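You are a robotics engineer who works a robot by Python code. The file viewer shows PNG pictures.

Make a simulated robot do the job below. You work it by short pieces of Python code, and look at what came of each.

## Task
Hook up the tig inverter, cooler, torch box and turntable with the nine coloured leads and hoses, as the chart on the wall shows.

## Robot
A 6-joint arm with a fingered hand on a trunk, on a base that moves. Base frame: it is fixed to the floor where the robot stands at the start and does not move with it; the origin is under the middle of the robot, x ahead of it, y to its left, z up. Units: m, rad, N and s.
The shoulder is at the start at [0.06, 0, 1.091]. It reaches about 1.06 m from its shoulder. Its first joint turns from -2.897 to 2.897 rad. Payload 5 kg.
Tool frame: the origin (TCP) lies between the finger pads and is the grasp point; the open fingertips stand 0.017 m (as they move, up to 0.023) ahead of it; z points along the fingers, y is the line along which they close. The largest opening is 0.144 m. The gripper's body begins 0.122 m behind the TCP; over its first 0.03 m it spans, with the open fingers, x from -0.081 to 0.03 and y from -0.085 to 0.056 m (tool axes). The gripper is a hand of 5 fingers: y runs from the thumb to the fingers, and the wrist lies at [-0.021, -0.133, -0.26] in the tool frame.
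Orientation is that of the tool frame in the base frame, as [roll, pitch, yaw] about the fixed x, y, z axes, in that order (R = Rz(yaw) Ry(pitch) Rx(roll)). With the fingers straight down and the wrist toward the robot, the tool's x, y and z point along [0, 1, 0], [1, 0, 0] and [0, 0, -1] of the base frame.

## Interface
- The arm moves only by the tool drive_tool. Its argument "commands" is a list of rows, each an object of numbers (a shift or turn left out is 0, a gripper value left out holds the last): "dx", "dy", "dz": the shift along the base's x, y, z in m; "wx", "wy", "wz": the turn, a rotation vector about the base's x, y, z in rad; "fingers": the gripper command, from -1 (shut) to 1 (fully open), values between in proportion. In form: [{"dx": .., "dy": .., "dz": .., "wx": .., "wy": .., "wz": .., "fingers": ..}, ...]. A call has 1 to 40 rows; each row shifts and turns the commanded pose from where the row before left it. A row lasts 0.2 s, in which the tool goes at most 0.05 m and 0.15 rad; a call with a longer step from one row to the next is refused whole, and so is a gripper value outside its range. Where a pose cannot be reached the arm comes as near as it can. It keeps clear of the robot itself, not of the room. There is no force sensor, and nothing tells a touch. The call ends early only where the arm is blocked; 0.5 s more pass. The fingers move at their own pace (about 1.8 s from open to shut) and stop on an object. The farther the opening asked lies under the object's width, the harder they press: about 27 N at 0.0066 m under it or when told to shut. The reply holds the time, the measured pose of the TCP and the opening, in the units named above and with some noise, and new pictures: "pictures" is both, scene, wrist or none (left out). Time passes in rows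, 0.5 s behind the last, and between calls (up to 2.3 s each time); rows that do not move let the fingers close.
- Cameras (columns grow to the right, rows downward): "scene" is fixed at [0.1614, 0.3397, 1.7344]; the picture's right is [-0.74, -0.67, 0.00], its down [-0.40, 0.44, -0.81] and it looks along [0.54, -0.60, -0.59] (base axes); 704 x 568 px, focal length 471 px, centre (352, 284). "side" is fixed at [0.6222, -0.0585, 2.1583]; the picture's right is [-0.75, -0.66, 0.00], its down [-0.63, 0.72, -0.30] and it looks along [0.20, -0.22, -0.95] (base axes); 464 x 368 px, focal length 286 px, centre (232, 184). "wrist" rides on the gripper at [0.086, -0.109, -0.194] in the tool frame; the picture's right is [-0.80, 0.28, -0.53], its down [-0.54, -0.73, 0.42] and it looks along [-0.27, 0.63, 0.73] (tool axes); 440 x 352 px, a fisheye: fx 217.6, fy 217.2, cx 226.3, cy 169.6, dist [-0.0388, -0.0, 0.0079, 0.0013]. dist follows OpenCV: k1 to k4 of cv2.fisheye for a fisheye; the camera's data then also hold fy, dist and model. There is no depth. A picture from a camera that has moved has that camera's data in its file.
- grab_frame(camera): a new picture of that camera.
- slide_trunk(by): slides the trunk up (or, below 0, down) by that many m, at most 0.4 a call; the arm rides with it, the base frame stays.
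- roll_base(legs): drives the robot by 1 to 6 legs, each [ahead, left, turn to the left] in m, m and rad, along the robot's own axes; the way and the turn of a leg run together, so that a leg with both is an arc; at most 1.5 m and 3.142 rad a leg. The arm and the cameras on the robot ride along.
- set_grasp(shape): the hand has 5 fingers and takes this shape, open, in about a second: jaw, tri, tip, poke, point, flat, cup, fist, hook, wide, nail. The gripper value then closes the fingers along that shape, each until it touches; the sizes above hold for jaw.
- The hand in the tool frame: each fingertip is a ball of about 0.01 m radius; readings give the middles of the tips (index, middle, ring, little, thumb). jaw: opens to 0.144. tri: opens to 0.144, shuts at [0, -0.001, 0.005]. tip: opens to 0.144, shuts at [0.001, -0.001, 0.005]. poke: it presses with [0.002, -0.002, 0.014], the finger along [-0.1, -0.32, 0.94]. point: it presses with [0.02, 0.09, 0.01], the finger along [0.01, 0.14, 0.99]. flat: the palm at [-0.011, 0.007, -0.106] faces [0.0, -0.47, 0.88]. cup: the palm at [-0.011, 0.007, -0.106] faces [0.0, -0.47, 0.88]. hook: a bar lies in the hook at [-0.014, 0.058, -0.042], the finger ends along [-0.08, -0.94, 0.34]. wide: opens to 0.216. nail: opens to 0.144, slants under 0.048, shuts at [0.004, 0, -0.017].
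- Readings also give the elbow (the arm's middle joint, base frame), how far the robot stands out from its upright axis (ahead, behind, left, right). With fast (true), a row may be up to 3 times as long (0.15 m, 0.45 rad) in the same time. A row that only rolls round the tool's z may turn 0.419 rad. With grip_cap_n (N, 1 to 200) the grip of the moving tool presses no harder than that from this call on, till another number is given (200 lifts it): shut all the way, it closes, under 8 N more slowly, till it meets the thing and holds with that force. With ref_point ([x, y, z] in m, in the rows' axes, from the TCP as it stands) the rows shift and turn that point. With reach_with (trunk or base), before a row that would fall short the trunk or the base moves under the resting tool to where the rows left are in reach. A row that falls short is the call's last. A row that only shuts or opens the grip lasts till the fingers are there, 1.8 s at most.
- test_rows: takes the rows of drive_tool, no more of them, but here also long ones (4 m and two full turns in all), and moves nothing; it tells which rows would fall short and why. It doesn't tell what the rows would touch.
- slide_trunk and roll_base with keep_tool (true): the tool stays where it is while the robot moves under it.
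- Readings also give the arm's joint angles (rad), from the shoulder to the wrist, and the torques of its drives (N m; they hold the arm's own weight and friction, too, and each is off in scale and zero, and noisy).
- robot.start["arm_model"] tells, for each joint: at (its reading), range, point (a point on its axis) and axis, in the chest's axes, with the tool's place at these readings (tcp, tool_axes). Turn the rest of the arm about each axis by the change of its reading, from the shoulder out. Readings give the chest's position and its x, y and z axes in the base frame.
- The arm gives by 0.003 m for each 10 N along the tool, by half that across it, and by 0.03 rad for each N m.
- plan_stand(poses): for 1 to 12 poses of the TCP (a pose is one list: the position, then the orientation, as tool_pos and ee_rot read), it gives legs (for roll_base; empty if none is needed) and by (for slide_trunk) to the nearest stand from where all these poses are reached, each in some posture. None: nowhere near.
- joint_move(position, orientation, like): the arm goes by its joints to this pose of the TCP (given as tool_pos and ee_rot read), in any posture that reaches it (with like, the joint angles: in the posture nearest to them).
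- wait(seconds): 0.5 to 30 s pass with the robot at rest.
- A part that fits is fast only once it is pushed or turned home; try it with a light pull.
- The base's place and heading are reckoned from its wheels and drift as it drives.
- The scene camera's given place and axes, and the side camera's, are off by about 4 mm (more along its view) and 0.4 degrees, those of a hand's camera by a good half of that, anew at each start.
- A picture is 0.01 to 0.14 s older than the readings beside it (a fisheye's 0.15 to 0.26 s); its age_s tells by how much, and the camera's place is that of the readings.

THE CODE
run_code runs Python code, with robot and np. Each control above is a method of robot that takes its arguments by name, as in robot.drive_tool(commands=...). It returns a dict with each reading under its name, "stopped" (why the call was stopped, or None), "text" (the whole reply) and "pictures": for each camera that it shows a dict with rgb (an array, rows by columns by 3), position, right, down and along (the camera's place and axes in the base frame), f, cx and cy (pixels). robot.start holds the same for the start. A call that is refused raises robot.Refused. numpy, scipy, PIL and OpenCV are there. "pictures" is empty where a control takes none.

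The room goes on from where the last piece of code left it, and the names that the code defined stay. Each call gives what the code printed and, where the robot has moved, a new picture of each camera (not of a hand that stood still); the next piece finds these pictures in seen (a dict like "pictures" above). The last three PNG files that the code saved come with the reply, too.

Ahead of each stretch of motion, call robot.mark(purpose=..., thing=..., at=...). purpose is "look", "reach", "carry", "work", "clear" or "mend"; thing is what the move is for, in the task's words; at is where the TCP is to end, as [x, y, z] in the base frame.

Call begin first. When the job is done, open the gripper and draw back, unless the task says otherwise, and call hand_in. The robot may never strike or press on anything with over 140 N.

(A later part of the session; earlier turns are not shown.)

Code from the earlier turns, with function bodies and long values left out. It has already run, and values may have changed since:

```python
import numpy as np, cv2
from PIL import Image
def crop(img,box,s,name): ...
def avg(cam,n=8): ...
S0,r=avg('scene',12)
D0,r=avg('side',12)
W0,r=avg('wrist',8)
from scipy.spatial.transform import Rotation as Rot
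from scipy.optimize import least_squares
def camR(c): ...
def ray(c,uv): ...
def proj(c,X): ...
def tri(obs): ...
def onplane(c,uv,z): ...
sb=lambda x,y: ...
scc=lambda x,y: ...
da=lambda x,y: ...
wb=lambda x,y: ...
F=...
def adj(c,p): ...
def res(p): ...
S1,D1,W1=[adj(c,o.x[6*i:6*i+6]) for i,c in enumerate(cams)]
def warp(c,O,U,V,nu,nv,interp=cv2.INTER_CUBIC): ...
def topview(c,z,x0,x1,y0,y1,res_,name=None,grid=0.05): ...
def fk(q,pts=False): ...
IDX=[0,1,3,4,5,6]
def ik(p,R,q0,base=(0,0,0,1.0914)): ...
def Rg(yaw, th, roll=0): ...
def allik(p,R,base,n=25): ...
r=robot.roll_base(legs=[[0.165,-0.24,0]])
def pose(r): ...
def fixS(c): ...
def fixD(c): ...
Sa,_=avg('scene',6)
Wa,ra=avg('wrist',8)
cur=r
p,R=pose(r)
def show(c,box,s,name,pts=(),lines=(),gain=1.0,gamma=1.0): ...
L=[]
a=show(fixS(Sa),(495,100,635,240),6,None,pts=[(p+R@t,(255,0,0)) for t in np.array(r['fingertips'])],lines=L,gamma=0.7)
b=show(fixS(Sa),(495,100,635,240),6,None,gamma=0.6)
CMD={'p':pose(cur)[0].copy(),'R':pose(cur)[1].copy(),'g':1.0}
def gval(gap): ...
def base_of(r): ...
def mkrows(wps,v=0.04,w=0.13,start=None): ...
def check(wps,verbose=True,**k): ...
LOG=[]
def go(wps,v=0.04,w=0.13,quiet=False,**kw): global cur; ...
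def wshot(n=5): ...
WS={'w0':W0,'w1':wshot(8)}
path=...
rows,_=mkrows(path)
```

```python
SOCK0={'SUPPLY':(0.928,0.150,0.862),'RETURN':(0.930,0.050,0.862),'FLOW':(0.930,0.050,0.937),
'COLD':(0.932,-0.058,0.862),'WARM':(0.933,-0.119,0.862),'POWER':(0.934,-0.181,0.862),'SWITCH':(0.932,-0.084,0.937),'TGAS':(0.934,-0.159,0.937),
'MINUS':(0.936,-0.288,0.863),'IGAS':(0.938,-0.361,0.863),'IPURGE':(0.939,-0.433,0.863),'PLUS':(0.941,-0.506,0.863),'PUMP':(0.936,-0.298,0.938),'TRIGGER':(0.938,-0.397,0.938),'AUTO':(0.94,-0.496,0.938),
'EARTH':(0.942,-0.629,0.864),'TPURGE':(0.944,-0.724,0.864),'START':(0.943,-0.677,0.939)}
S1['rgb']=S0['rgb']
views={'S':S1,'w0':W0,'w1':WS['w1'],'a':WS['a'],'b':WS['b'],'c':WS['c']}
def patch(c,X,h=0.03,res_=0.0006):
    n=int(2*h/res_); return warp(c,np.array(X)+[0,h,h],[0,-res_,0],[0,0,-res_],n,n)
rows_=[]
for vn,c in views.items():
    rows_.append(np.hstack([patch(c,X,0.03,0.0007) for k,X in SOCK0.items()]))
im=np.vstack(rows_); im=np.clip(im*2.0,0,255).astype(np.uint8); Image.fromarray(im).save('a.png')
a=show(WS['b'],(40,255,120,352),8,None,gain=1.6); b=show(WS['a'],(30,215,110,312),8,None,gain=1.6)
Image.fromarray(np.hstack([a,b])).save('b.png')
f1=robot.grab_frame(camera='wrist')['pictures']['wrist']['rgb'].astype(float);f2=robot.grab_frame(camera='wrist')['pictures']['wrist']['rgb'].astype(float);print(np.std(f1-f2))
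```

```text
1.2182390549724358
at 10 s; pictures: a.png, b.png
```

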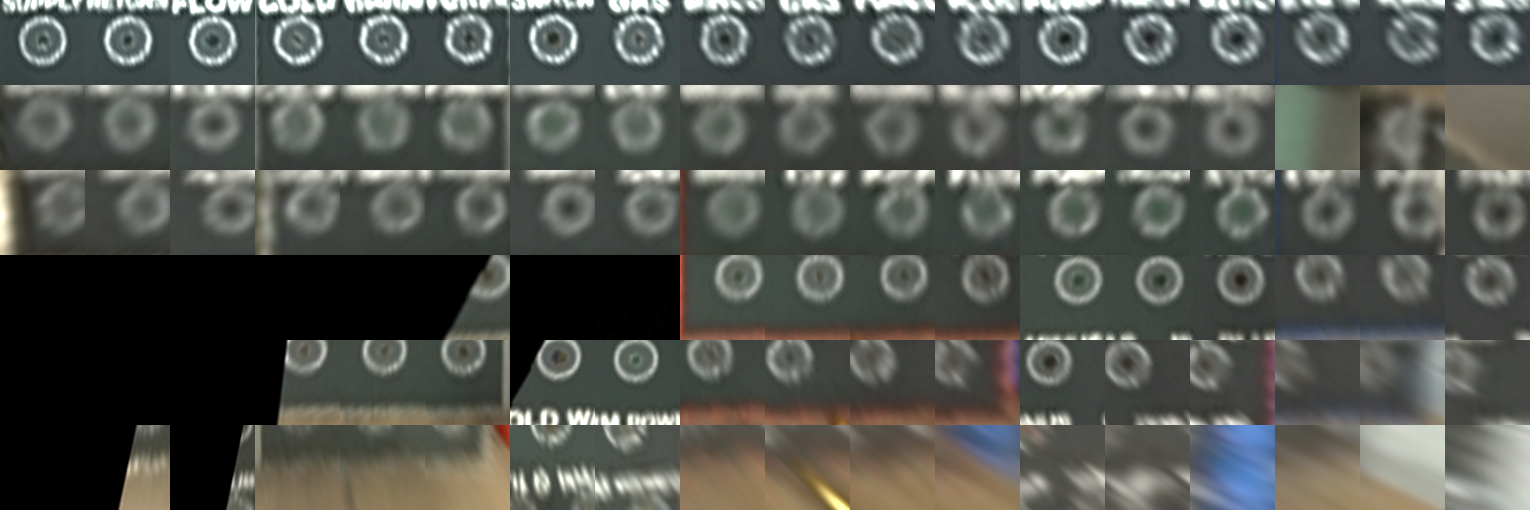

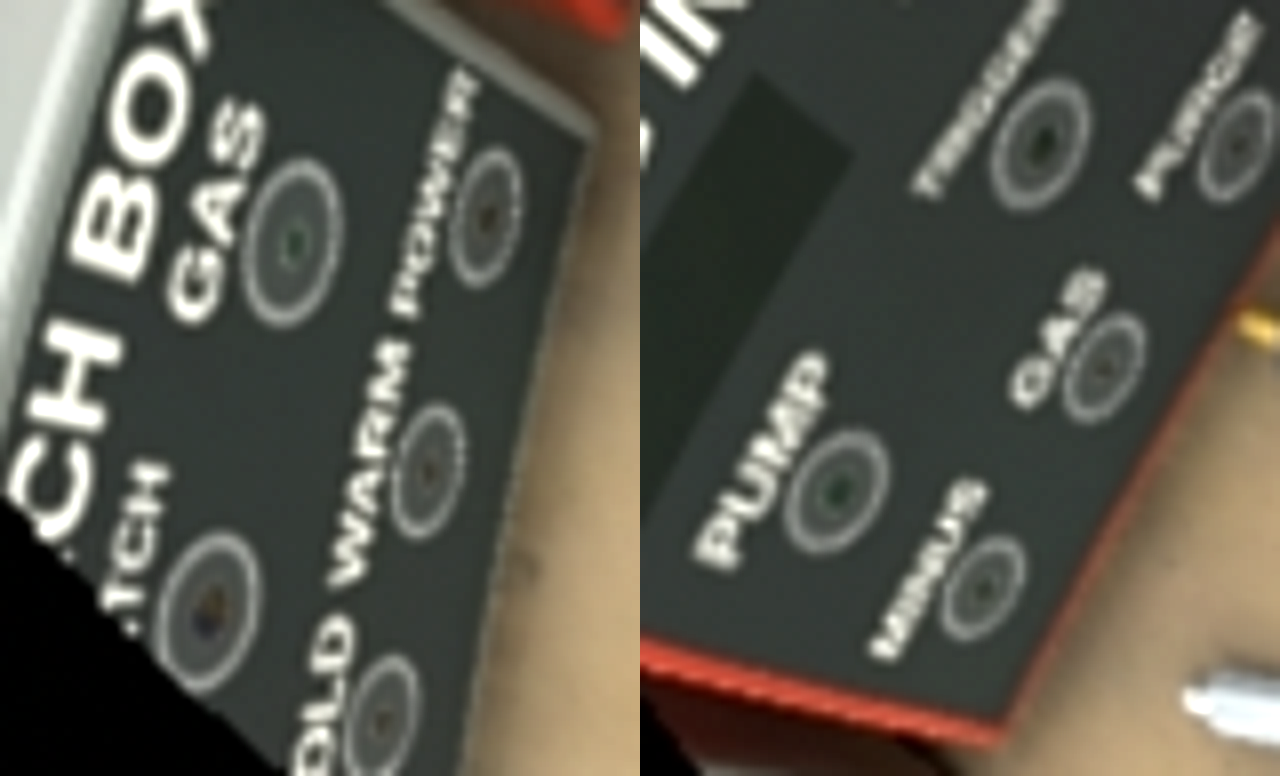

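```python
from scipy import ndimage as ndi
NY=np.array([-0.018,1,0]);NY/=np.linalg.norm(NY)
def findring(c,X,search=0.02,res_=0.0005,blur=None):
    X=np.array(X,float); h=search+0.021; n=int(2*h/res_)
    O=X+NY*h+[0,0,h]; uv=proj(c,X); H,W=c['rgb'].shape[:2]
    if not(8<uv[0]<W-8 and 8<uv[1]<H-8): return None
    im=warp(c,O,-NY*res_,[0,0,-res_],n,n).astype(np.float32).mean(2); im=np.minimum(im,np.median(im)+75)
    m=int(0.0205/res_); yy,xx=np.mgrid[-m:m+1,-m:m+1]*res_; rr=np.hypot(xx,yy)
    T=(np.exp(-((rr-0.015)/0.0022)**2)+0.3*(rr<0.015)*(rr>0.004)).astype(np.float32); mask=(rr<0.0205).astype(np.float32)
    T=(T-T[mask>0].mean())*mask
    num=cv2.matchTemplate(im,T,cv2.TM_CCORR); s1=cv2.matchTemplate(im,mask,cv2.TM_CCORR); s2=cv2.matchTemplate(im*im,mask,cv2.TM_CCORR)
    sc=num/np.sqrt(np.maximum(s2-s1*s1/mask.sum(),1)*np.sum(T*T))
    i,j=np.unravel_index(np.argmax(sc),sc.shape)
    if i in(0,sc.shape[0]-1) or j in(0,sc.shape[1]-1): return None
    di=0.5*(sc[i-1,j]-sc[i+1,j])/(sc[i-1,j]-2*sc[i,j]+sc[i+1,j]); dj=0.5*(sc[i,j-1]-sc[i,j+1])/(sc[i,j-1]-2*sc[i,j]+sc[i,j+1])
    Y=O-NY*res_*(j+dj+m)+np.array([0,0,-res_])*(i+di+m)
    return proj(c,Y),float(sc[i,j]),Y
OBS=[] # (view,name,uv,sigma)
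for vn,c in views.items():
    s=''
    for k,X in SOCK0.items():
        f=findring(c,X,0.024)
        if f and f[1]>0.62 and vn!='c': OBS.append((vn,k,f[0],0.25 if f[1]>0.75 else 0.5)); s+=' %s:%.2f'%(k,f[1])
    print(vn,s)
V={'S':S0,'D':D0,'w0':W0,'w1':WS['w1'],'a':WS['a'],'b':WS['b'],'c':WS['c']}
idn={id(S0):'S',id(D0):'D',id(W0):'w0'}
for k,o_ in F.items():
    for c,uv in o_: OBS.append((idn[id(c)],k,np.array(uv),0.7))
man={'a':{'inv top FR':(272,310),'inv bot FL':(190,800),'tt top FL':(326,352),'tt top FR':(456,225),'K1t':(274,664),'K2t':(327,612),'G1t':(254,784),'G2t':(252,846),'gr1':(287,792),'gr2':(285,853)},
'b':{'inv top FL':(118,476),'inv top FR':(380,151),'inv bot FL':(305,673),'K1t':(364,509),'K2t':(410,447),'G1t':(371,629),'G2t':(385,695),'Y1t':(458,883),'nut':(425,768),'gr1':(406,624),'gr2':(422,689),'yel1':(483,848)},
'c':{'inv top FL':(235,205),'inv top FR':(328,48),'inv bot FL':(315,499),'K1t':(331,353),'K2t':(358,300),'G1t':(369,443),'G2t':(400,491),'nut':(456,541),'gr1':(399,429),'gr2':(430,477),'B1t':(423,811),'B2t':(444,722),'N1t':(726,684),'N2t':(781,662)}}
for vn,d in man.items():
    for k,uv in d.items(): OBS.append((vn,k,np.array(uv)/2.6,0.7))
for k,uv in {'K1t':(510,171),'K2t':(660,97),'G1t':(398,349),'G2t':(349,441),'Y1t':(237,747)}.items(): OBS.append(('S',k,np.array([255,295])+np.array(uv)/7,0.6))
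for k,uv in {'B1t':(420,133),'B2t':(600,62),'N1t':(974,428),'N2t':(1101,521)}.items(): OBS.append(('S',k,np.array([170,390])+np.array(uv)/7,0.6))
BOX={'cool':['SUPPLY','RETURN','FLOW'],'torch':['COLD','WARM','POWER','SWITCH','TGAS'],'inv':['MINUS','IGAS','IPURGE','PLUS','PUMP','TRIGGER','AUTO'],'tt':['EARTH','TPURGE','START']}
UP=['FLOW','SWITCH','TGAS','PUMP','TRIGGER','AUTO','START']
CR0=np.array([[-0.80,0.28,-0.53],[-0.54,-0.73,0.42],[-0.27,0.63,0.73]])
_c=WS['c']; CRt=camR(_c)@_c['tR']; CPt=_c['tR'].T@(_c['position']-_c['tp']); print(CRt,CPt)
def wcam(c,he,dn=None):
    # corrected wrist camera; he = hand-eye correction in camera axes
    R=camR(c); d=dict(c); pos=np.array(c['position'])+R.T@he[:3]; R=Rot.from_rotvec(he[3:]).as_matrix()@R
    d['position']=pos; d['right'],d['down'],d['along']=R
    if dn is not None:
        tp=pos-R.T@(CRt@CPt); Q=Rot.from_rotvec(dn[3:]).as_matrix()
        d['position']=tp+dn[:3]+Q@(pos-tp); d['right'],d['down'],d['along']=R@Q.T
    return d
from scipy.sparse import lil_matrix
def BA(verbose=True,sp=0.0005,sr=0.0015):
    global HE,S1,D1,PTS,DN,BOXP
    cnt={}
    for vn,k,uv,s in OBS: cnt[k]=cnt.get(k,0)+1
    names=[k for k in cnt if cnt[k]>=2 or k in SOCK0]; wv=[v for v in V if v not in('S','D')]
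    X0=[]
    for k in names:
        if 'PTS' in globals() and k in PTS: X0.append(PTS[k])
        elif k in SOCK0: X0.append(SOCK0[k])
        else: X0.append(tri([(V[v],uv) for v,kk,uv,s in OBS if kk==k])[0])
    ni={k:i for i,k in enumerate(names)}
    byv={v:[(ni[k],uv,s) for vv,k,uv,s in OBS if vv==v and k in ni] for v in V}
    byv={v:(np.array([a[0] for a in l],int),np.array([a[1] for a in l]).reshape(-1,2),np.array([a[2] for a in l])) for v,l in byv.items()}
    n0=18+6*len(wv)
    def unpack(x):
        cs={'S':adj(S0,x[6:12]),'D':adj(D0,x[12:18])}
        for i,v in enumerate(wv): cs[v]=wcam(V[v],x[:6],x[18+6*i:24+6*i])
        return cs,x[n0:n0+14],x[n0+14:].reshape(-1,3)
    def f(x):
        cs,bp,X=unpack(x); r=[]
        for v,(ii,uv,s) in byv.items():
            if len(ii): r.append(((proj(cs[v],X[ii])-uv)/s[:,None]).ravel())
        r+= [x[:3]/0.002,x[3:6]/0.004,x[6:9]/0.012,x[9:12]/0.012,x[12:15]/0.012,x[15:18]/0.012]
        for i,v in enumerate(wv):
            r.append(x[18+6*i:24+6*i]/(np.array([0.015,0.015,0.002,0.003,0.003,0.02]) if v=='w0' else np.array([sp]*3+[sr]*3)))
        for bi,(b,ks) in enumerate(BOX.items()):
            ym=np.mean([SOCK0[k][1] for k in ks])
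            r.append(np.array([(X[ni[k],0]-bp[bi]-bp[4+bi]*(X[ni[k],1]-ym))/0.0002 for k in ks]))
            r.append(np.array([(X[ni[k],2]-bp[8]-(bp[9] if k in UP else 0)-bp[10]*(X[ni[k],1]+0.3))/0.0004 for k in ks]))
        r.append((bp[4:8]-bp[11])/0.03); r.append([bp[10]/0.002,bp[12],bp[13]])
        return np.concatenate(r)
    x0=np.r_[np.zeros(n0),0.93,0.933,0.938,0.943,[-0.018]*4,0.862,0.075,0,-0.018,0,0,np.array(X0).ravel()]
    o=least_squares(f,x0,loss='soft_l1',x_scale=0.001,max_nfev=40)
    cs,bp,X=unpack(o.x); HE=o.x[:6]; S1,D1=cs['S'],cs['D']; PTS=dict(zip(names,X)); DN={v:o.x[18+6*i:24+6*i] for i,v in enumerate(wv)}; BOXP=bp
    if verbose:
        cov=np.linalg.inv(o.jac.T@o.jac); sd=np.sqrt(np.diag(cov))
        print('HE',HE,'sd',sd[:6]); print('S',o.x[6:12],'D',o.x[12:18]); print('box',bp[:12],sd[n0:n0+10])
        for v,(ii,uv,s) in byv.items():
            if len(ii): print(v,len(ii),'rms %.2f'%np.sqrt(np.mean((proj(cs[v],X[ii])-uv)**2)),np.round(DN[v]*1e3,1) if v in DN else '')
    return cs
CS=BA()
for k,x in PTS.items(): print(k,x,end='; ')
```

```text
S  SUPPLY:0.94 RETURN:0.94 FLOW:0.93 COLD:0.86 WARM:0.90 POWER:0.89 SWITCH:0.93 TGAS:0.88 MINUS:0.88 IGAS:0.81 IPURGE:0.84 PLUS:0.77 PUMP:0.88 TRIGGER:0.85 AUTO:0.82 EARTH:0.76 TPURGE:0.71 START:0.77
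w0  SUPPLY:0.69 RETURN:0.69 POWER:0.66 SWITCH:0.71 TGAS:0.70 IPURGE:0.64 TRIGGER:0.71 AUTO:0.62
w1  SUPPLY:0.65 RETURN:0.65 WARM:0.68 POWER:0.67 SWITCH:0.75 TGAS:0.69 PUMP:0.72 TRIGGER:0.75 AUTO:0.71 EARTH:0.64 START:0.65
a  MINUS:0.85 IGAS:0.83 IPURGE:0.83 PLUS:0.73 PUMP:0.89 TRIGGER:0.91 AUTO:0.84 EARTH:0.66 START:0.73
b  WARM:0.76 POWER:0.77 SWITCH:0.68 TGAS:0.75 MINUS:0.69 IGAS:0.67 IPURGE:0.62 PUMP:0.74 TRIGGER:0.77
c 
[[-0.7971  0.281  -0.5344]
 [-0.5405 -0.7267  0.424 ]
 [-0.2692  0.6269  0.7312]] [ 0.0867 -0.1081 -0.194 ]
HE [ 0.0025  0.0017 -0.0001 -0.0006 -0.0008 -0.0004] sd [0.0018 0.0018 0.0018 0.0021 0.0026 0.0025]
S [ 0.0117 -0.0016 -0.0023  0.0056 -0.0021 -0.0019] D [ 0.0028 -0.0009  0.0029 -0.001  -0.0055 -0.0056]
box [ 0.9393  0.9422  0.9461  0.9505 -0.0148 -0.0147 -0.0183 -0.0154  0.8593  0.0751 -0.0011 -0.0158] [0.002  0.0015 0.0012 0.0017 0.0102 0.0073 0.0043 0.0182 0.0027 0.0006]
S 45 rms 0.28 
D 18 rms 0.34 
w0 23 rms 0.37 [ 2.2 -8.  -0.4  0.2  0.8  3.7]
w1 11 rms 0.15 [-0.  -0.   0.2  0.3 -0.8  0.2]
a 19 rms 0.41 [ 0.1  0.4 -0.5  1.1  0.5 -0.4]
b 21 rms 0.28 [-0.3 -8.7  0.7 -1.8 -0.1 -0.1]
c 14 rms 0.24 [ 0.2  0.3 -0.2  0.5 -0.3  0.5]
SUPPLY [0.9384 0.146  0.8587]; RETURN [0.9399 0.0455 0.8588]; FLOW [0.9398 0.0457 0.9339]; COLD [ 0.9414 -0.0626  0.8589]; WARM [ 0.9423 -0.1248  0.8591]; POWER [ 0.9432 -0.1869  0.8591]; SWITCH [ 0.9418 -0.09    0.9341]; TGAS [ 0.9429 -0.1649  0.9341]; MINUS [ 0.9442 -0.2946  0.8593]; IGAS [ 0.9456 -0.368   0.8593]; IPURGE [ 0.947  -0.4423  0.8594]; PLUS [ 0.9483 -0.5159  0.8594]; PUMP [ 0.9444 -0.3045  0.9343]; TRIGGER [ 0.9463 -0.4051  0.9344]; AUTO [ 0.9481 -0.5058  0.9345]; EARTH [ 0.95   -0.6406  0.8596]; TPURGE [ 0.9515 -0.7405  0.8598]; START [ 0.9508 -0.6908  0.9348]; inv top FL [ 0.9457 -0.249   1.0663]; inv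 top FR [ 0.953  -0.5633  1.0665]; inv top BL [ 1.1382 -0.2428  1.067 ]; inv bot FL [ 0.9467 -0.2469  0.8121]; cool top FR [ 0.9409 -0.0014  1.068 ]; cool top FL [0.9399 0.1919 1.0627]; cool bot FR [ 0.9459 -0.0016  0.8056]; cool bot FL [0.9409 0.1931 0.8064]; table corner [ 0.5516 -0.8247  0.8001]; yel1 [ 0.7887 -0.1502  0.8085]; yel2 [ 0.7361 -0.1305  0.8087]; wh1 [0.8636 0.0861 0.8094]; wh2 [0.861  0.1438 0.8098]; gr1 [ 0.8759 -0.3087  0.8125]; gr2 [ 0.8527 -0.2594  0.8116]; nut [ 0.8383 -0.2008  0.8118]; tt top FR [ 0.9501 -0.7819  1.0116]; tt top FL [ 0.954  -0.5969  1.0039]; K1t [ 0.9421 -0.4022  0.8143]; K2t [ 0.9187 -0.4696  0.8241]; G1t [ 0.9032 -0.2976  0.8107]; G2t [ 0.8782 -0.2475  0.8132]; Y1t [ 0.8024 -0.1194  0.8089]; B1t [ 0.8896 -0.0083  0.8119]; B2t [ 0.865  -0.0676  0.8156]; N1t [ 0.6632 -0.0564  0.811 ]; N2t [ 0.6107 -0.0605  0.81  ];
at 10 s; pictures: none, as the robot has not moved
```

```python
r=robot.grab_frame(camera='wrist'); c2=r['pictures']['wrist']; print(r['taken'],c2['position'],WS['c']['position'],c2['age_s'],WS['c']['age_s'], seen['wrist']['position'],seen['wrist']['age_s'])
g=lambda c:cv2.cvtColor(c['rgb'],cv2.COLOR_RGB2GRAY).astype(np.float32)
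for box in [(80,150,130,290),(140,190,200,270),(20,20,130,120)]:
    x0,y0,x1,y1=box; print(cv2.phaseCorrelate(g(WS['c'])[y0:y1,x0:x1],g(c2)[y0:y1,x0:x1]),cv2.phaseCorrelate(g(seen['wrist'])[y0:y1,x0:x1],g(c2)[y0:y1,x0:x1]))
r=robot.wait(seconds=0.5); cur=r; print(r['time'],r['tool_pos'],r['ee_rot']); c3=robot.grab_frame(camera='wrist')['pictures']['wrist']; print(c3['position'])
for box in [(80,150,130,290),(140,190,200,270),(20,20,130,120)]:
    x0,y0,x1,y1=box; print(cv2.phaseCorrelate(g(c2)[y0:y1,x0:x1],g(c3)[y0:y1,x0:x1]))
```

```text
[ 0.8605 -0.0168  1.1922] [ 0.8605 -0.0168  1.1922] 0.244 0.244 [ 0.8605 -0.0168  1.1922] 0.244
((-0.0015638245675368978, -0.0074904963757660425), 0.9993479724725087) ((-0.012277936845496384, -0.02047372851653506), 0.9899001446035173)
((-0.02647282225626313, -0.003567104591503778), 0.9929808123906454) ((-0.020802240468125177, 0.011505914865800548), 0.9749733634789784)
((-0.017385379675943113, 0.020602888119377383), 0.9896754070917765) ((-0.01873935305808061, -0.017982945397115202), 0.9850880592664083)
10.9 [0.7999, -0.1055, 0.9797] [-3.141, -0.382, -0.525]
[ 0.8618 -0.0167  1.1919]
((0.21655480571141794, 0.20653305085571105), 1.0195379172431098)
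((0.16214451334570512, -0.1149632104347802), 1.0041139090557893)
((0.32982645078861594, -0.10143477220804442), 1.0136873197555543)
at 11 s; pictures: scene, wrist, side
```

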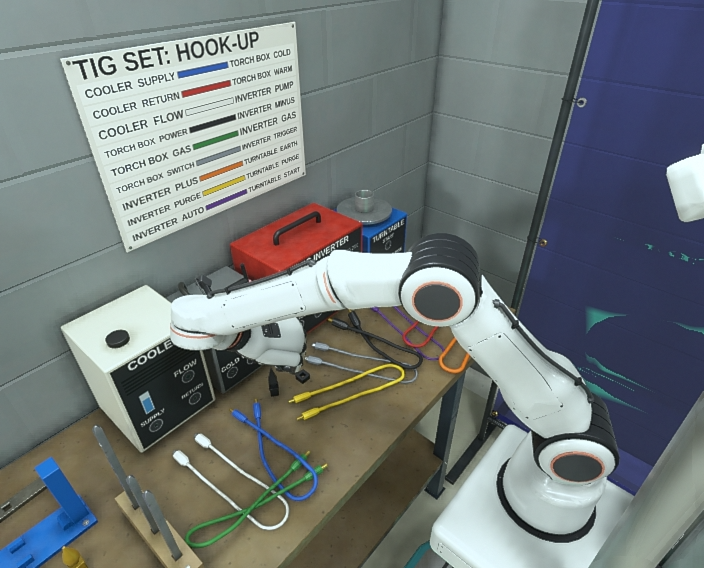

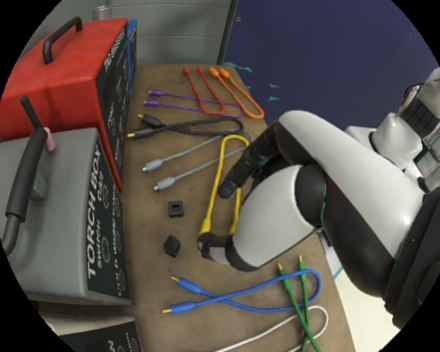

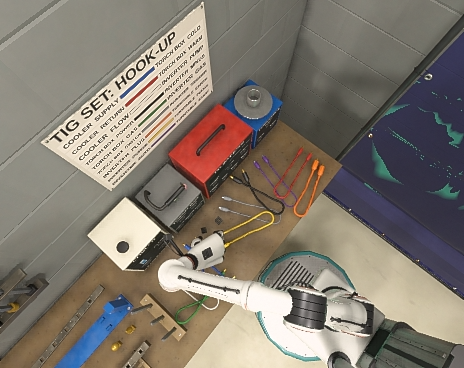

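```python
import inspect
def wshot(nw=2,n=3):
    global cur
    ps=[];tp=[];tR=[]
    for i in range(nw):
        cur=robot.wait(seconds=0.5); tp.append(pose(cur)[0]); tR.append(pose(cur)[1])
        ps+=[robot.grab_frame(camera='wrist')['pictures']['wrist'] for _ in range(n)]
    d=dict(ps[-1]); d['rgb']=np.clip(np.mean([p['rgb'].astype(float) for p in ps],0),0,255).round().astype(np.uint8)
    d['position']=np.mean([p['position'] for p in ps],0)
    d['right'],d['down'],d['along']=Rot.from_matrix([camR(p) for p in ps]).mean().as_matrix()
    d['tips']=np.array(cur['fingertips']); d['gap']=cur['finger_gap']; d['time']=cur['time']; d['tp']=np.mean(tp,0); d['tR']=Rot.from_matrix(tR).mean().as_matrix(); d['q']=np.array(cur['joint angles']); d['cmd']=(CMD['p'].copy(),CMD['R'].copy()); d['nw']=nw
    return d
VSIG={'w0':[0.015,0.015,0.002,0.003,0.003,0.02],'w1':[0.001]*3+[0.003]*3,'a':[0.004,0.004,0.004,0.01,0.01,0.015],'b':[0.003,0.012,0.003,0.005,0.005,0.015]}
def BA(verbose=True,sp=0.0004,sr=0.002):
    global HE,S1,D1,PTS,DN,BOXP,CS
    cnt={}
    for vn,k,uv,s in OBS: cnt[k]=cnt.get(k,0)+1
    names=[k for k in cnt if cnt[k]>=2 or k in SOCK0]; wv=[v for v in V if v not in('S','D')]
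    X0=[PTS[k] if k in PTS else tri([(V[v],uv) for v,kk,uv,s in OBS if kk==k])[0] for k in names]
    ni={k:i for i,k in enumerate(names)}
    byv={v:[(ni[k],uv,s) for vv,k,uv,s in OBS if vv==v and k in ni] for v in V}
    byv={v:(np.array([a[0] for a in l],int),np.array([a[1] for a in l]).reshape(-1,2),np.array([a[2] for a in l])) for v,l in byv.items()}
    n0=18+6*len(wv)
    def unpack(x):
        cs={'S':adj(S0,x[6:12]),'D':adj(D0,x[12:18])}
        for i,v in enumerate(wv): cs[v]=wcam(V[v],x[:6],x[18+6*i:24+6*i])
        return cs,x[n0:n0+12],x[n0+12:].reshape(-1,3)
    def f(x):
        cs,bp,X=unpack(x); r=[]
        for v,(ii,uv,s) in byv.items():
            if len(ii):
                e=((proj(cs[v],X[ii])-uv)/s[:,None]).ravel(); r.append(np.sign(e)*np.sqrt(8*(np.sqrt(1+e*e/4)-1)+1e-18))
        r+= [x[:3]/0.002,x[3:6]/0.004,x[6:9]/0.012,x[9:12]/0.012,x[12:15]/0.012,x[15:18]/0.012]
        for i,v in enumerate(wv): r.append(x[18+6*i:24+6*i]/np.array(VSIG.get(v,[sp]*3+[sr]*3)))
        for bi,(b,ks) in enumerate(BOX.items()):
            ym=np.mean([SOCK0[k][1] for k in ks])
            r.append(np.array([(X[ni[k],0]-bp[bi]-bp[4+bi]*(X[ni[k],1]-ym))/0.0002 for k in ks]))
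            r.append(np.array([(X[ni[k],2]-bp[8]-(bp[9] if k in UP else 0)-bp[10]*(X[ni[k],1]+0.3))/0.0003 for k in ks]))
        r.append((bp[4:8]-bp[11])/0.01); r.append([bp[10]/0.001])
        return np.concatenate(r)
    x0=np.r_[HE,np.zeros(12),np.concatenate([DN.get(v,np.zeros(6)) for v in wv]),BOXP[:12],np.array(X0).ravel()]
    o=least_squares(f,x0,x_scale=0.001,max_nfev=15)
    cs,bp,X=unpack(o.x); HE=o.x[:6]; S1,D1=cs['S'],cs['D']; PTS=dict(zip(names,X)); DN={v:o.x[18+6*i:24+6*i] for i,v in enumerate(wv)}; BOXP=bp; CS=cs
    if verbose:
        sd=np.sqrt(np.diag(np.linalg.inv(o.jac.T@o.jac)))
        print('HE',HE,'sd',sd[:6]); print('box',bp[:12],'sd',sd[n0:n0+4],sd[n0+8])
        for v,(ii,uv,s) in list(byv.items())[-verbose if verbose>1 else 0:]:
            if len(ii): print(v,len(ii),'rms %.2f'%np.sqrt(np.mean((proj(cs[v],X[ii])-uv)**2)),np.round(DN[v]*1e3,1) if v in DN else '')
    return cs
BA()
print({k:np.round(PTS[k],4).tolist() for k in ['SUPPLY','COLD','MINUS','PLUS','TPURGE','yel1','wh1','gr1','nut','N1t','B1t','table corner']})
a=topview(CS['c'],0.83,0.81,0.91,-0.17,-0.07,0.0002,None,0.01); b=topview(CS['b'],0.83,0.81,0.91,-0.17,-0.07,0.0002,None,0.01); c_=topview(CS['D'],0.83,0.81,0.91,-0.17,-0.07,0.0002,None,0.01)
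Image.fromarray(np.clip(np.hstack([a,b,c_])*1.5,0,255).astype(np.uint8)).save('a.png')
a=show(CS['S'],(255,360,295,405),14,None,gain=1.8); b=show(CS['c'],(152,225,192,270),14,None,gain=1.8); c_=show(CS['b'],(125,307,165,352),14,None,gain=1.8)
Image.fromarray(np.hstack([a,b,c_])).save('b.png')
```

```text
HE [ 0.0019  0.001   0.0001  0.0005 -0.0003 -0.0015] sd [0.0016 0.0018 0.0018 0.0026 0.0023 0.003 ]
box [ 0.9397  0.9421  0.9455  0.9488 -0.0124 -0.013  -0.0125 -0.0126  0.8605  0.0749 -0.0002 -0.0126] sd [0.0024 0.0017 0.0015 0.0021] 0.003454458782571941
S 45 rms 0.27 
D 18 rms 0.34 
w0 23 rms 0.36 [ 3.9 -8.7 -0.3  0.9  0.7  3.2]
w1 11 rms 0.07 [ 0.1 -0.1  0.3  0.6 -1.6 -0.2]
a 19 rms 0.32 [ 0.9  1.7 -2.1  0.4  5.2 -6.5]
b 21 rms 0.23 [-1.6 -9.7  1.7 -0.5 -0.4  1.6]
c 14 rms 0.20 [-0.   0.  -0.1  0.3 -0.3  0.2]
{'SUPPLY': [0.939, 0.1446, 0.8604], 'COLD': [0.9413, -0.0635, 0.8605], 'MINUS': [0.9443, -0.2954, 0.8605], 'PLUS': [0.947, -0.5152, 0.8606], 'TPURGE': [0.9496, -0.7389, 0.8606], 'yel1': [0.7886, -0.1509, 0.8101], 'wh1': [0.8644, 0.0849, 0.8109], 'gr1': [0.8762, -0.3094, 0.8129], 'nut': [0.8386, -0.2015, 0.8125], 'N1t': [0.6643, -0.0571, 0.8117], 'B1t': [0.8903, -0.0092, 0.8132], 'table corner': [0.5516, -0.8238, 0.7995]}
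at 11 s; pictures: a.png, b.png
```

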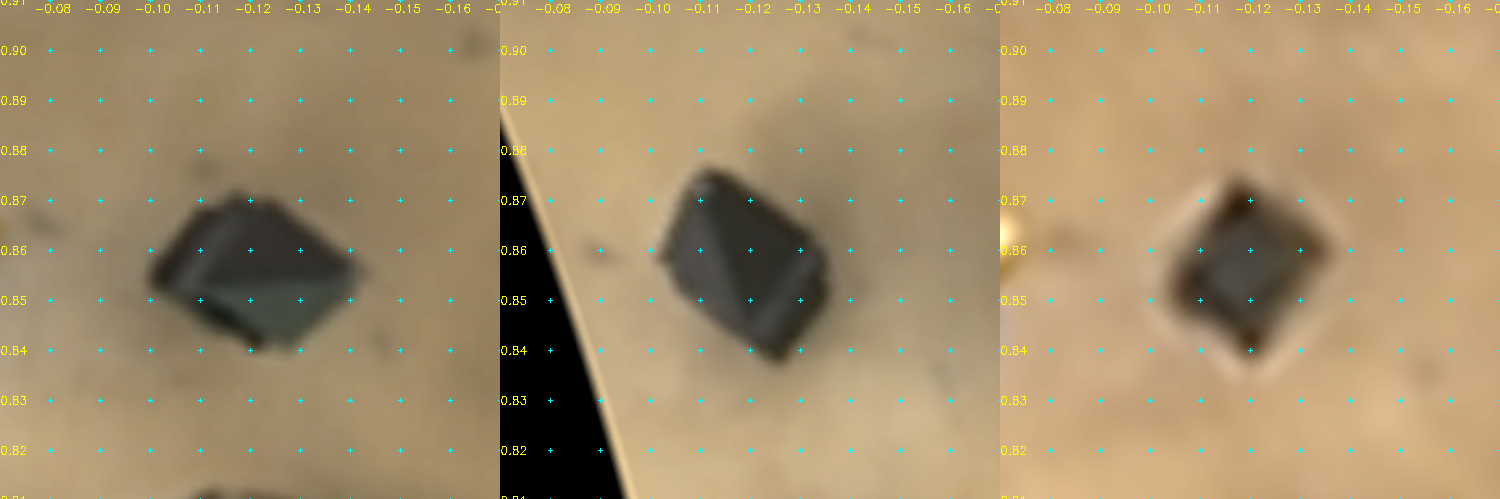

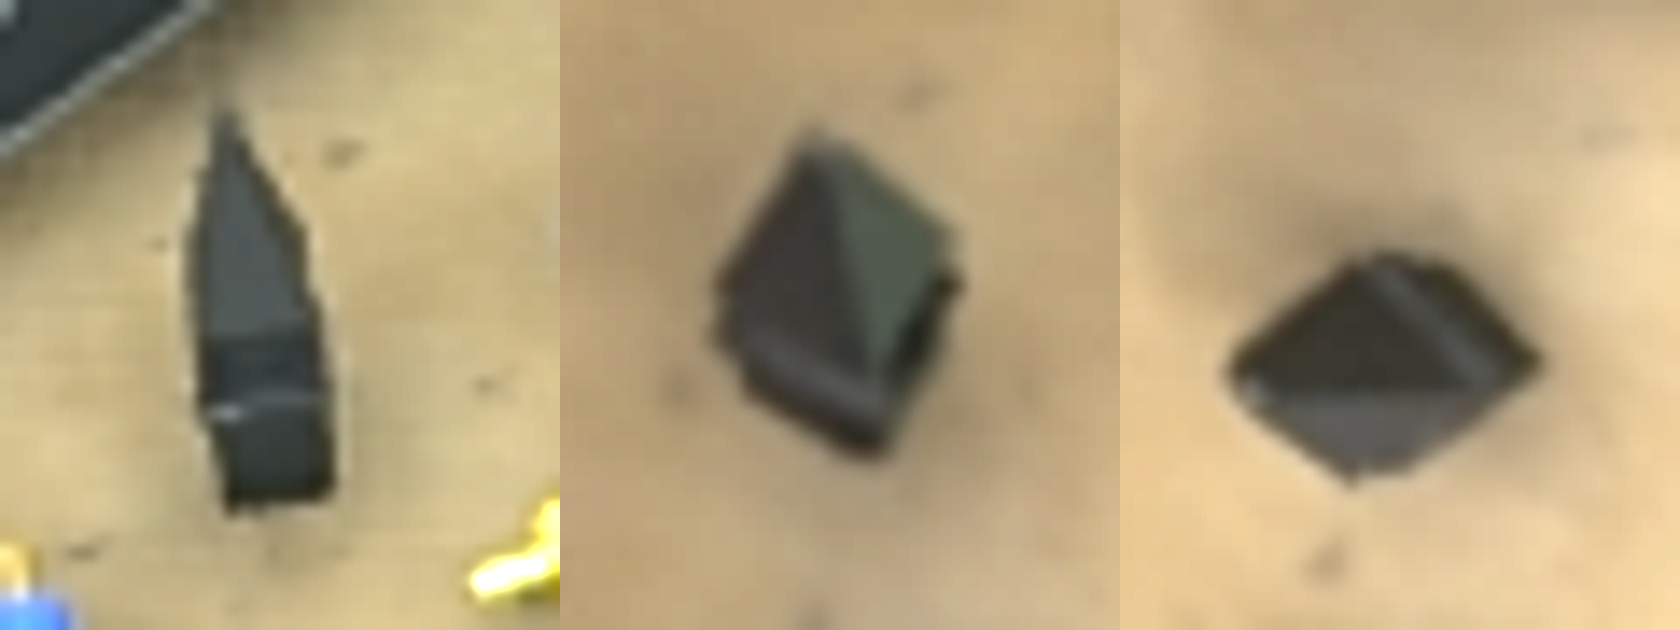

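```python
fS=lambda x,y:(255+x/14,360+y/14); fc=lambda x,y:(152+(x-560)/14,225+y/14); fb=lambda x,y:(125+(x-1120)/14,307+y/14)
print('tip',tri([(CS['S'],fS(225,100)),(CS['c'],fc(815,130)),(CS['b'],fb(1232,378))]))
print('shoulder near',tri([(CS['S'],fS(208,340)),(CS['c'],fc(722,315))]))
print('shoulder near2',tri([(CS['S'],fS(315,328)),(CS['c'],fc(875,385))]))
for uv in [(228,515),(335,497)]:
    for z in (0.801,): print('foot',onplane(CS['S'],fS(*uv),z))
print('foot tri',tri([(CS['S'],fS(335,497)),(CS['c'],fc(875,460))]), tri([(CS['S'],fS(228,515)),(CS['c'],fc(745,390))]))
# table specks
print('speck',tri([(CS['S'],fS(342,153)),(CS['c'],fc(918,92))]),tri([(CS['S'],fS(85,550)),(CS['c'],fc(815,620))]),tri([(CS['S'],fS(157,243)),(CS['c'],fc(677,388))]))
```

```text
tip (array([ 0.8565, -0.1213,  0.8933]), [array([0.1, 0. ]), array([-0.5, -0.2]), array([0.3, 0.4])])
shoulder near (array([ 0.8704, -0.1206,  0.8234]), [array([ 0.5, -0.3]), array([-0.1,  0.8])])
shoulder near2 (array([ 0.8496, -0.117 ,  0.8364]), [array([-3.4,  2. ]), array([ 0.9, -5.4])])
foot [ 0.8533 -0.106   0.801 ]
foot [ 0.842  -0.1215  0.801 ]
foot tri (array([ 0.8506, -0.1174,  0.7911]), [array([-3.1,  1.8]), array([ 0.8, -4.4])]) (array([ 0.8706, -0.1209,  0.7767]), [array([ 1.1, -0.7]), array([-0.2,  1.6])])
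speck (array([ 0.8434, -0.1318,  0.8787]), [array([-0.8,  0.6]), array([ 0.1, -1.6])]) (array([ 0.865 , -0.0845,  0.8023]), [array([ 0.5, -0.3]), array([-0.1,  0.7])]) (array([ 0.8743, -0.1098,  0.8506]), [array([-1.4,  0.8]), array([ 0.4, -2.4])])
at 11 s; pictures: none, as the robot has not moved
```

```python
CMD['p']=CMD['p']+np.array([-0.0002,0.004,-0.0002])
FIN0=np.array([0.856,-0.1200,0.801]); Rf=Rg(-36,33)
pg=np.array([0.856,-0.12,0.838])-Rf@np.array([0,0,0.005])
pre=pg-Rf[:,2]*0.06
check([(pre,Rf),(pg,Rf)])
robot.mark(purpose='reach',thing='finial in front of the WARM socket',at=pg.tolist())
go([(pre,Rf,0.048),(pg-Rf[:,2]*0.012,Rf,None,0.025)])
def addview(name,c,search=0.006,thr=0.66,ba=False):
    V[name]=c; cc=wcam(c,HE); s=''
    for k in SOCK0:
        d=PTS[k]-cc['position']
        if d[0]/np.linalg.norm(d)<0.2: continue
        f=findring(cc,PTS[k],search)
        if f and f[1]>thr: OBS.append((name,k,f[0],0.25 if f[1]>0.75 else 0.4)); s+=' %s:%.2f(%.1f,%.1f)'%(k,f[1],*(f[0]-proj(cc,PTS[k])))
    print(name,s)
    return cc
c=wshot(); cc=addview('d',c)
sq=lambda z,h:[FIN0+[0,0,z]+Rot.from_euler('z',-36,degrees=True).apply([a*h,b*h,0]) for a,b in[(1,1),(1,-1),(-1,-1),(-1,1),(1,1)]]
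show(cc,(100,120,300,300),5,'a.png',pts=[(c['tp']+c['tR']@c['tips'][i],(255,0,0)) for i in(0,4)]+[(FIN0+[0,0,0.092],(0,255,0))],lines=[(sq(0,0.01),(0,255,255)),(sq(0.044,0.0115),(255,255,0))],gamma=0.7)
```

```text
rows 5 ikerr 0.0000 jump 0.13 qend [-0.49  0.95  1.28 -1.25  1.74  2.65] min [-0.54  0.67  1.28 -1.26  1.74  2.39] max [-0.49  0.95  1.41 -1.22  1.87  2.65]
t13.0 tcp [ 0.8478 -0.1164  0.8514] err mm [-0.7 -1.8 -0.9] rot [ 0.   0.2 -0. ] gap 0.0497 q [-0.5   0.92  1.3  -1.25  1.76  2.64]
d  COLD:0.84(0.9,0.0) WARM:0.73(0.6,-0.3) SWITCH:0.92(0.8,-0.0) TGAS:0.87(0.5,-0.8)
at 14 s; pictures: scene, wrist, side, a.png
```

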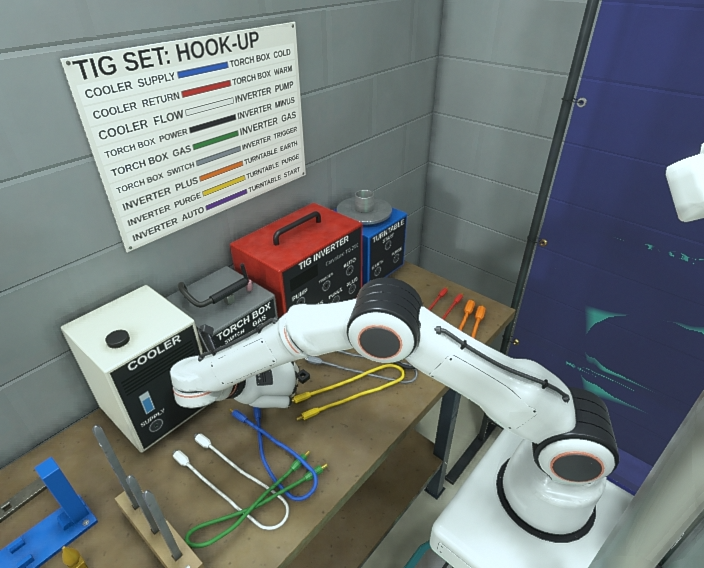

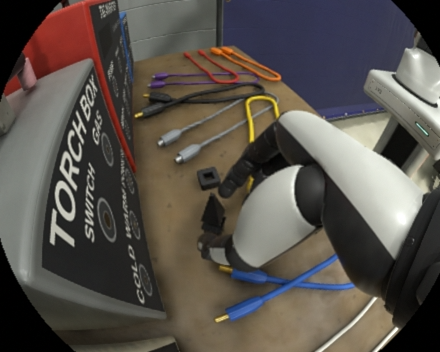

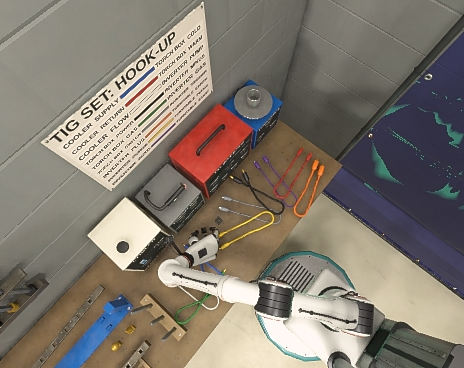

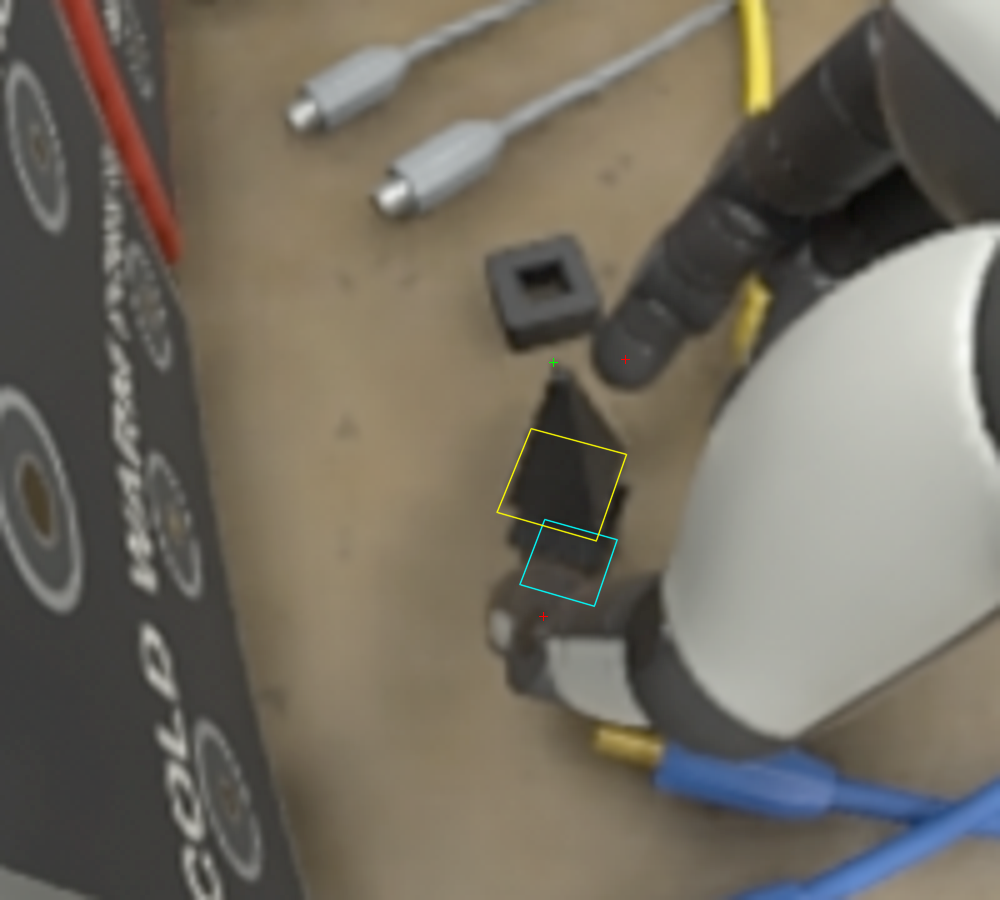

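```python
go([(pg+[0.0005,0.001,0.001],Rf,0.04,0.012)],quiet=True)
go([(None,None,-1)],grip_cap_n=12)
print(np.array(cur['fingertips'])[[0,4]])
ZG=pose(cur)[0][2]
robot.mark(purpose='carry',thing='finial, aside onto the inverter top',at=[0.99,-0.285,1.107])
go([(CMD['p']+[0,0,0.01],None,None,0.01),(CMD['p']+[-0.01,0,0.06],None,None,0.03)])
c=wshot(1); cc=wcam(c,HE)
show(cc,(100,120,300,300),4,'a.png',pts=[(c['tp']+c['tR']@c['tips'][i],(255,0,0)) for i in(0,4)],gamma=0.7)
print('torch cap',tri([(CS['S'],sb(570,338)),(CS['c'],(60/2.6,252/2.6))]))
```

```text
t16.6 tcp [ 0.8518 -0.1203  0.8432] err mm [-2.5 -2.9  0. ] rot [ 0.   0.2 -0. ] gap 0.0143 q [-0.49  0.94  1.28 -1.25  1.74  2.65]
[[ 0.0014  0.0153  0.0056]
 [-0.0003 -0.0157  0.0041]]
t17.7 tcp [ 0.8435 -0.1198  0.9019] err mm [-0.8 -2.4 -1.3] rot [0.2 0.2 0.1] gap 0.0155 q [-0.5   0.82  1.33 -1.27  1.82  2.57]
torch cap (array([ 0.9998, -0.1821,  1.098 ]), [array([-0. , -0.1]), array([0.1, 0.1])])
at 18 s; pictures: scene, wrist, side, a.png
```

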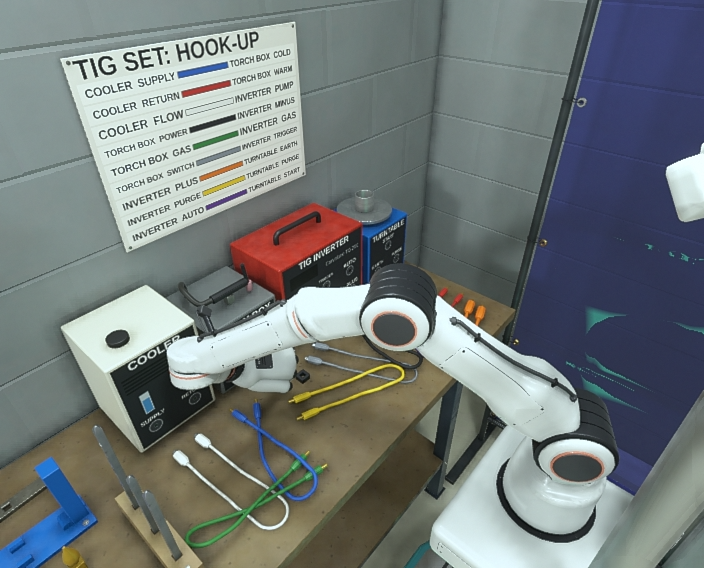

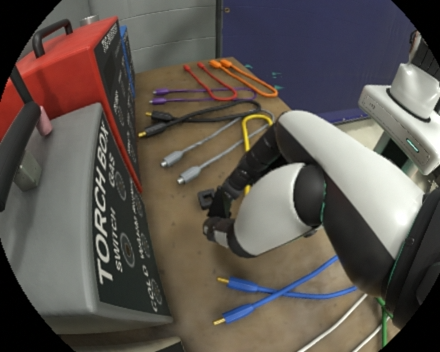

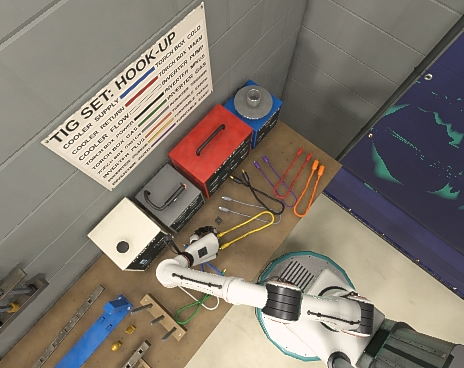

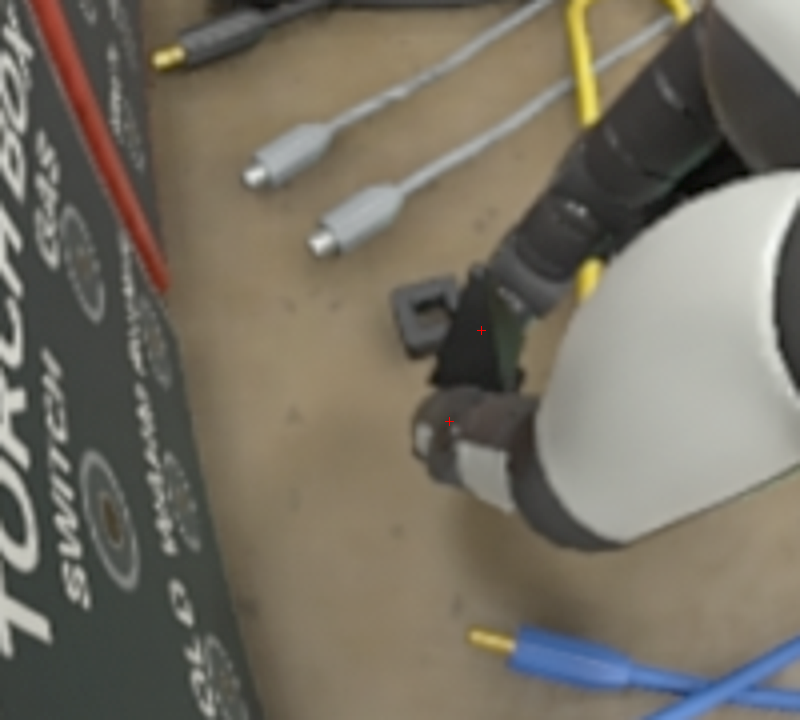

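```python
FINT=Rf.T@(np.array([0.8565,-0.1208,0.893])-np.array([0.8518,-0.1203,0.8432]))
print('tip px',proj(cc,c['tp']+c['tR']@FINT))
path=[((0.84,-0.19,1.02),Rg(-25,33)),((0.88,-0.27,1.13),Rg(-15,33)),((0.99,-0.29,1.135),Rg(-10,33))]
check(path)
go(path[:2]); c=wshot(); cc=addview('e',c); WS['e']=c
go(path[2:]); c=wshot(); cc=wcam(c,HE); WS['f']=c
P=[(PTS[k],(0,255,0)) for k in PTS if k.startswith(('inv','tt','cool'))]
show(wcam(WS['e'],HE),(0,0,440,352),2.6,'a.png',pts=P,gamma=0.8)
show(cc,(0,0,440,352),2.6,'b.png',pts=P+[(c['tp']+c['tR']@FINT,(255,255,0))],gamma=0.8)
```

```text
tip px [214.2594 187.3668]
rows 11 ikerr 0.0000 jump 0.15 qend [-0.15  0.58  1.14 -1.28  1.49  1.88] min [-0.48  0.32  1.14 -1.34  1.49  1.88] max [-0.15  0.73  1.6  -1.28  1.78  2.55]
t20.3 tcp [ 0.8806 -0.2739  1.1293] err mm [ 0.6 -3.9 -0.7] rot [-0.2  0.2 -0.2] gap 0.0127 q [-0.23  0.32  1.54 -1.33  1.54  2.08]
e 
t22.6 tcp [ 0.9883 -0.2924  1.1378] err mm [-1.7 -2.4  2.8] rot [-0.1  0.2  0. ] gap 0.0133 q [-0.15  0.58  1.14 -1.28  1.5   1.87]
at 24 s; pictures: scene, wrist, side, a.png, b.png
```

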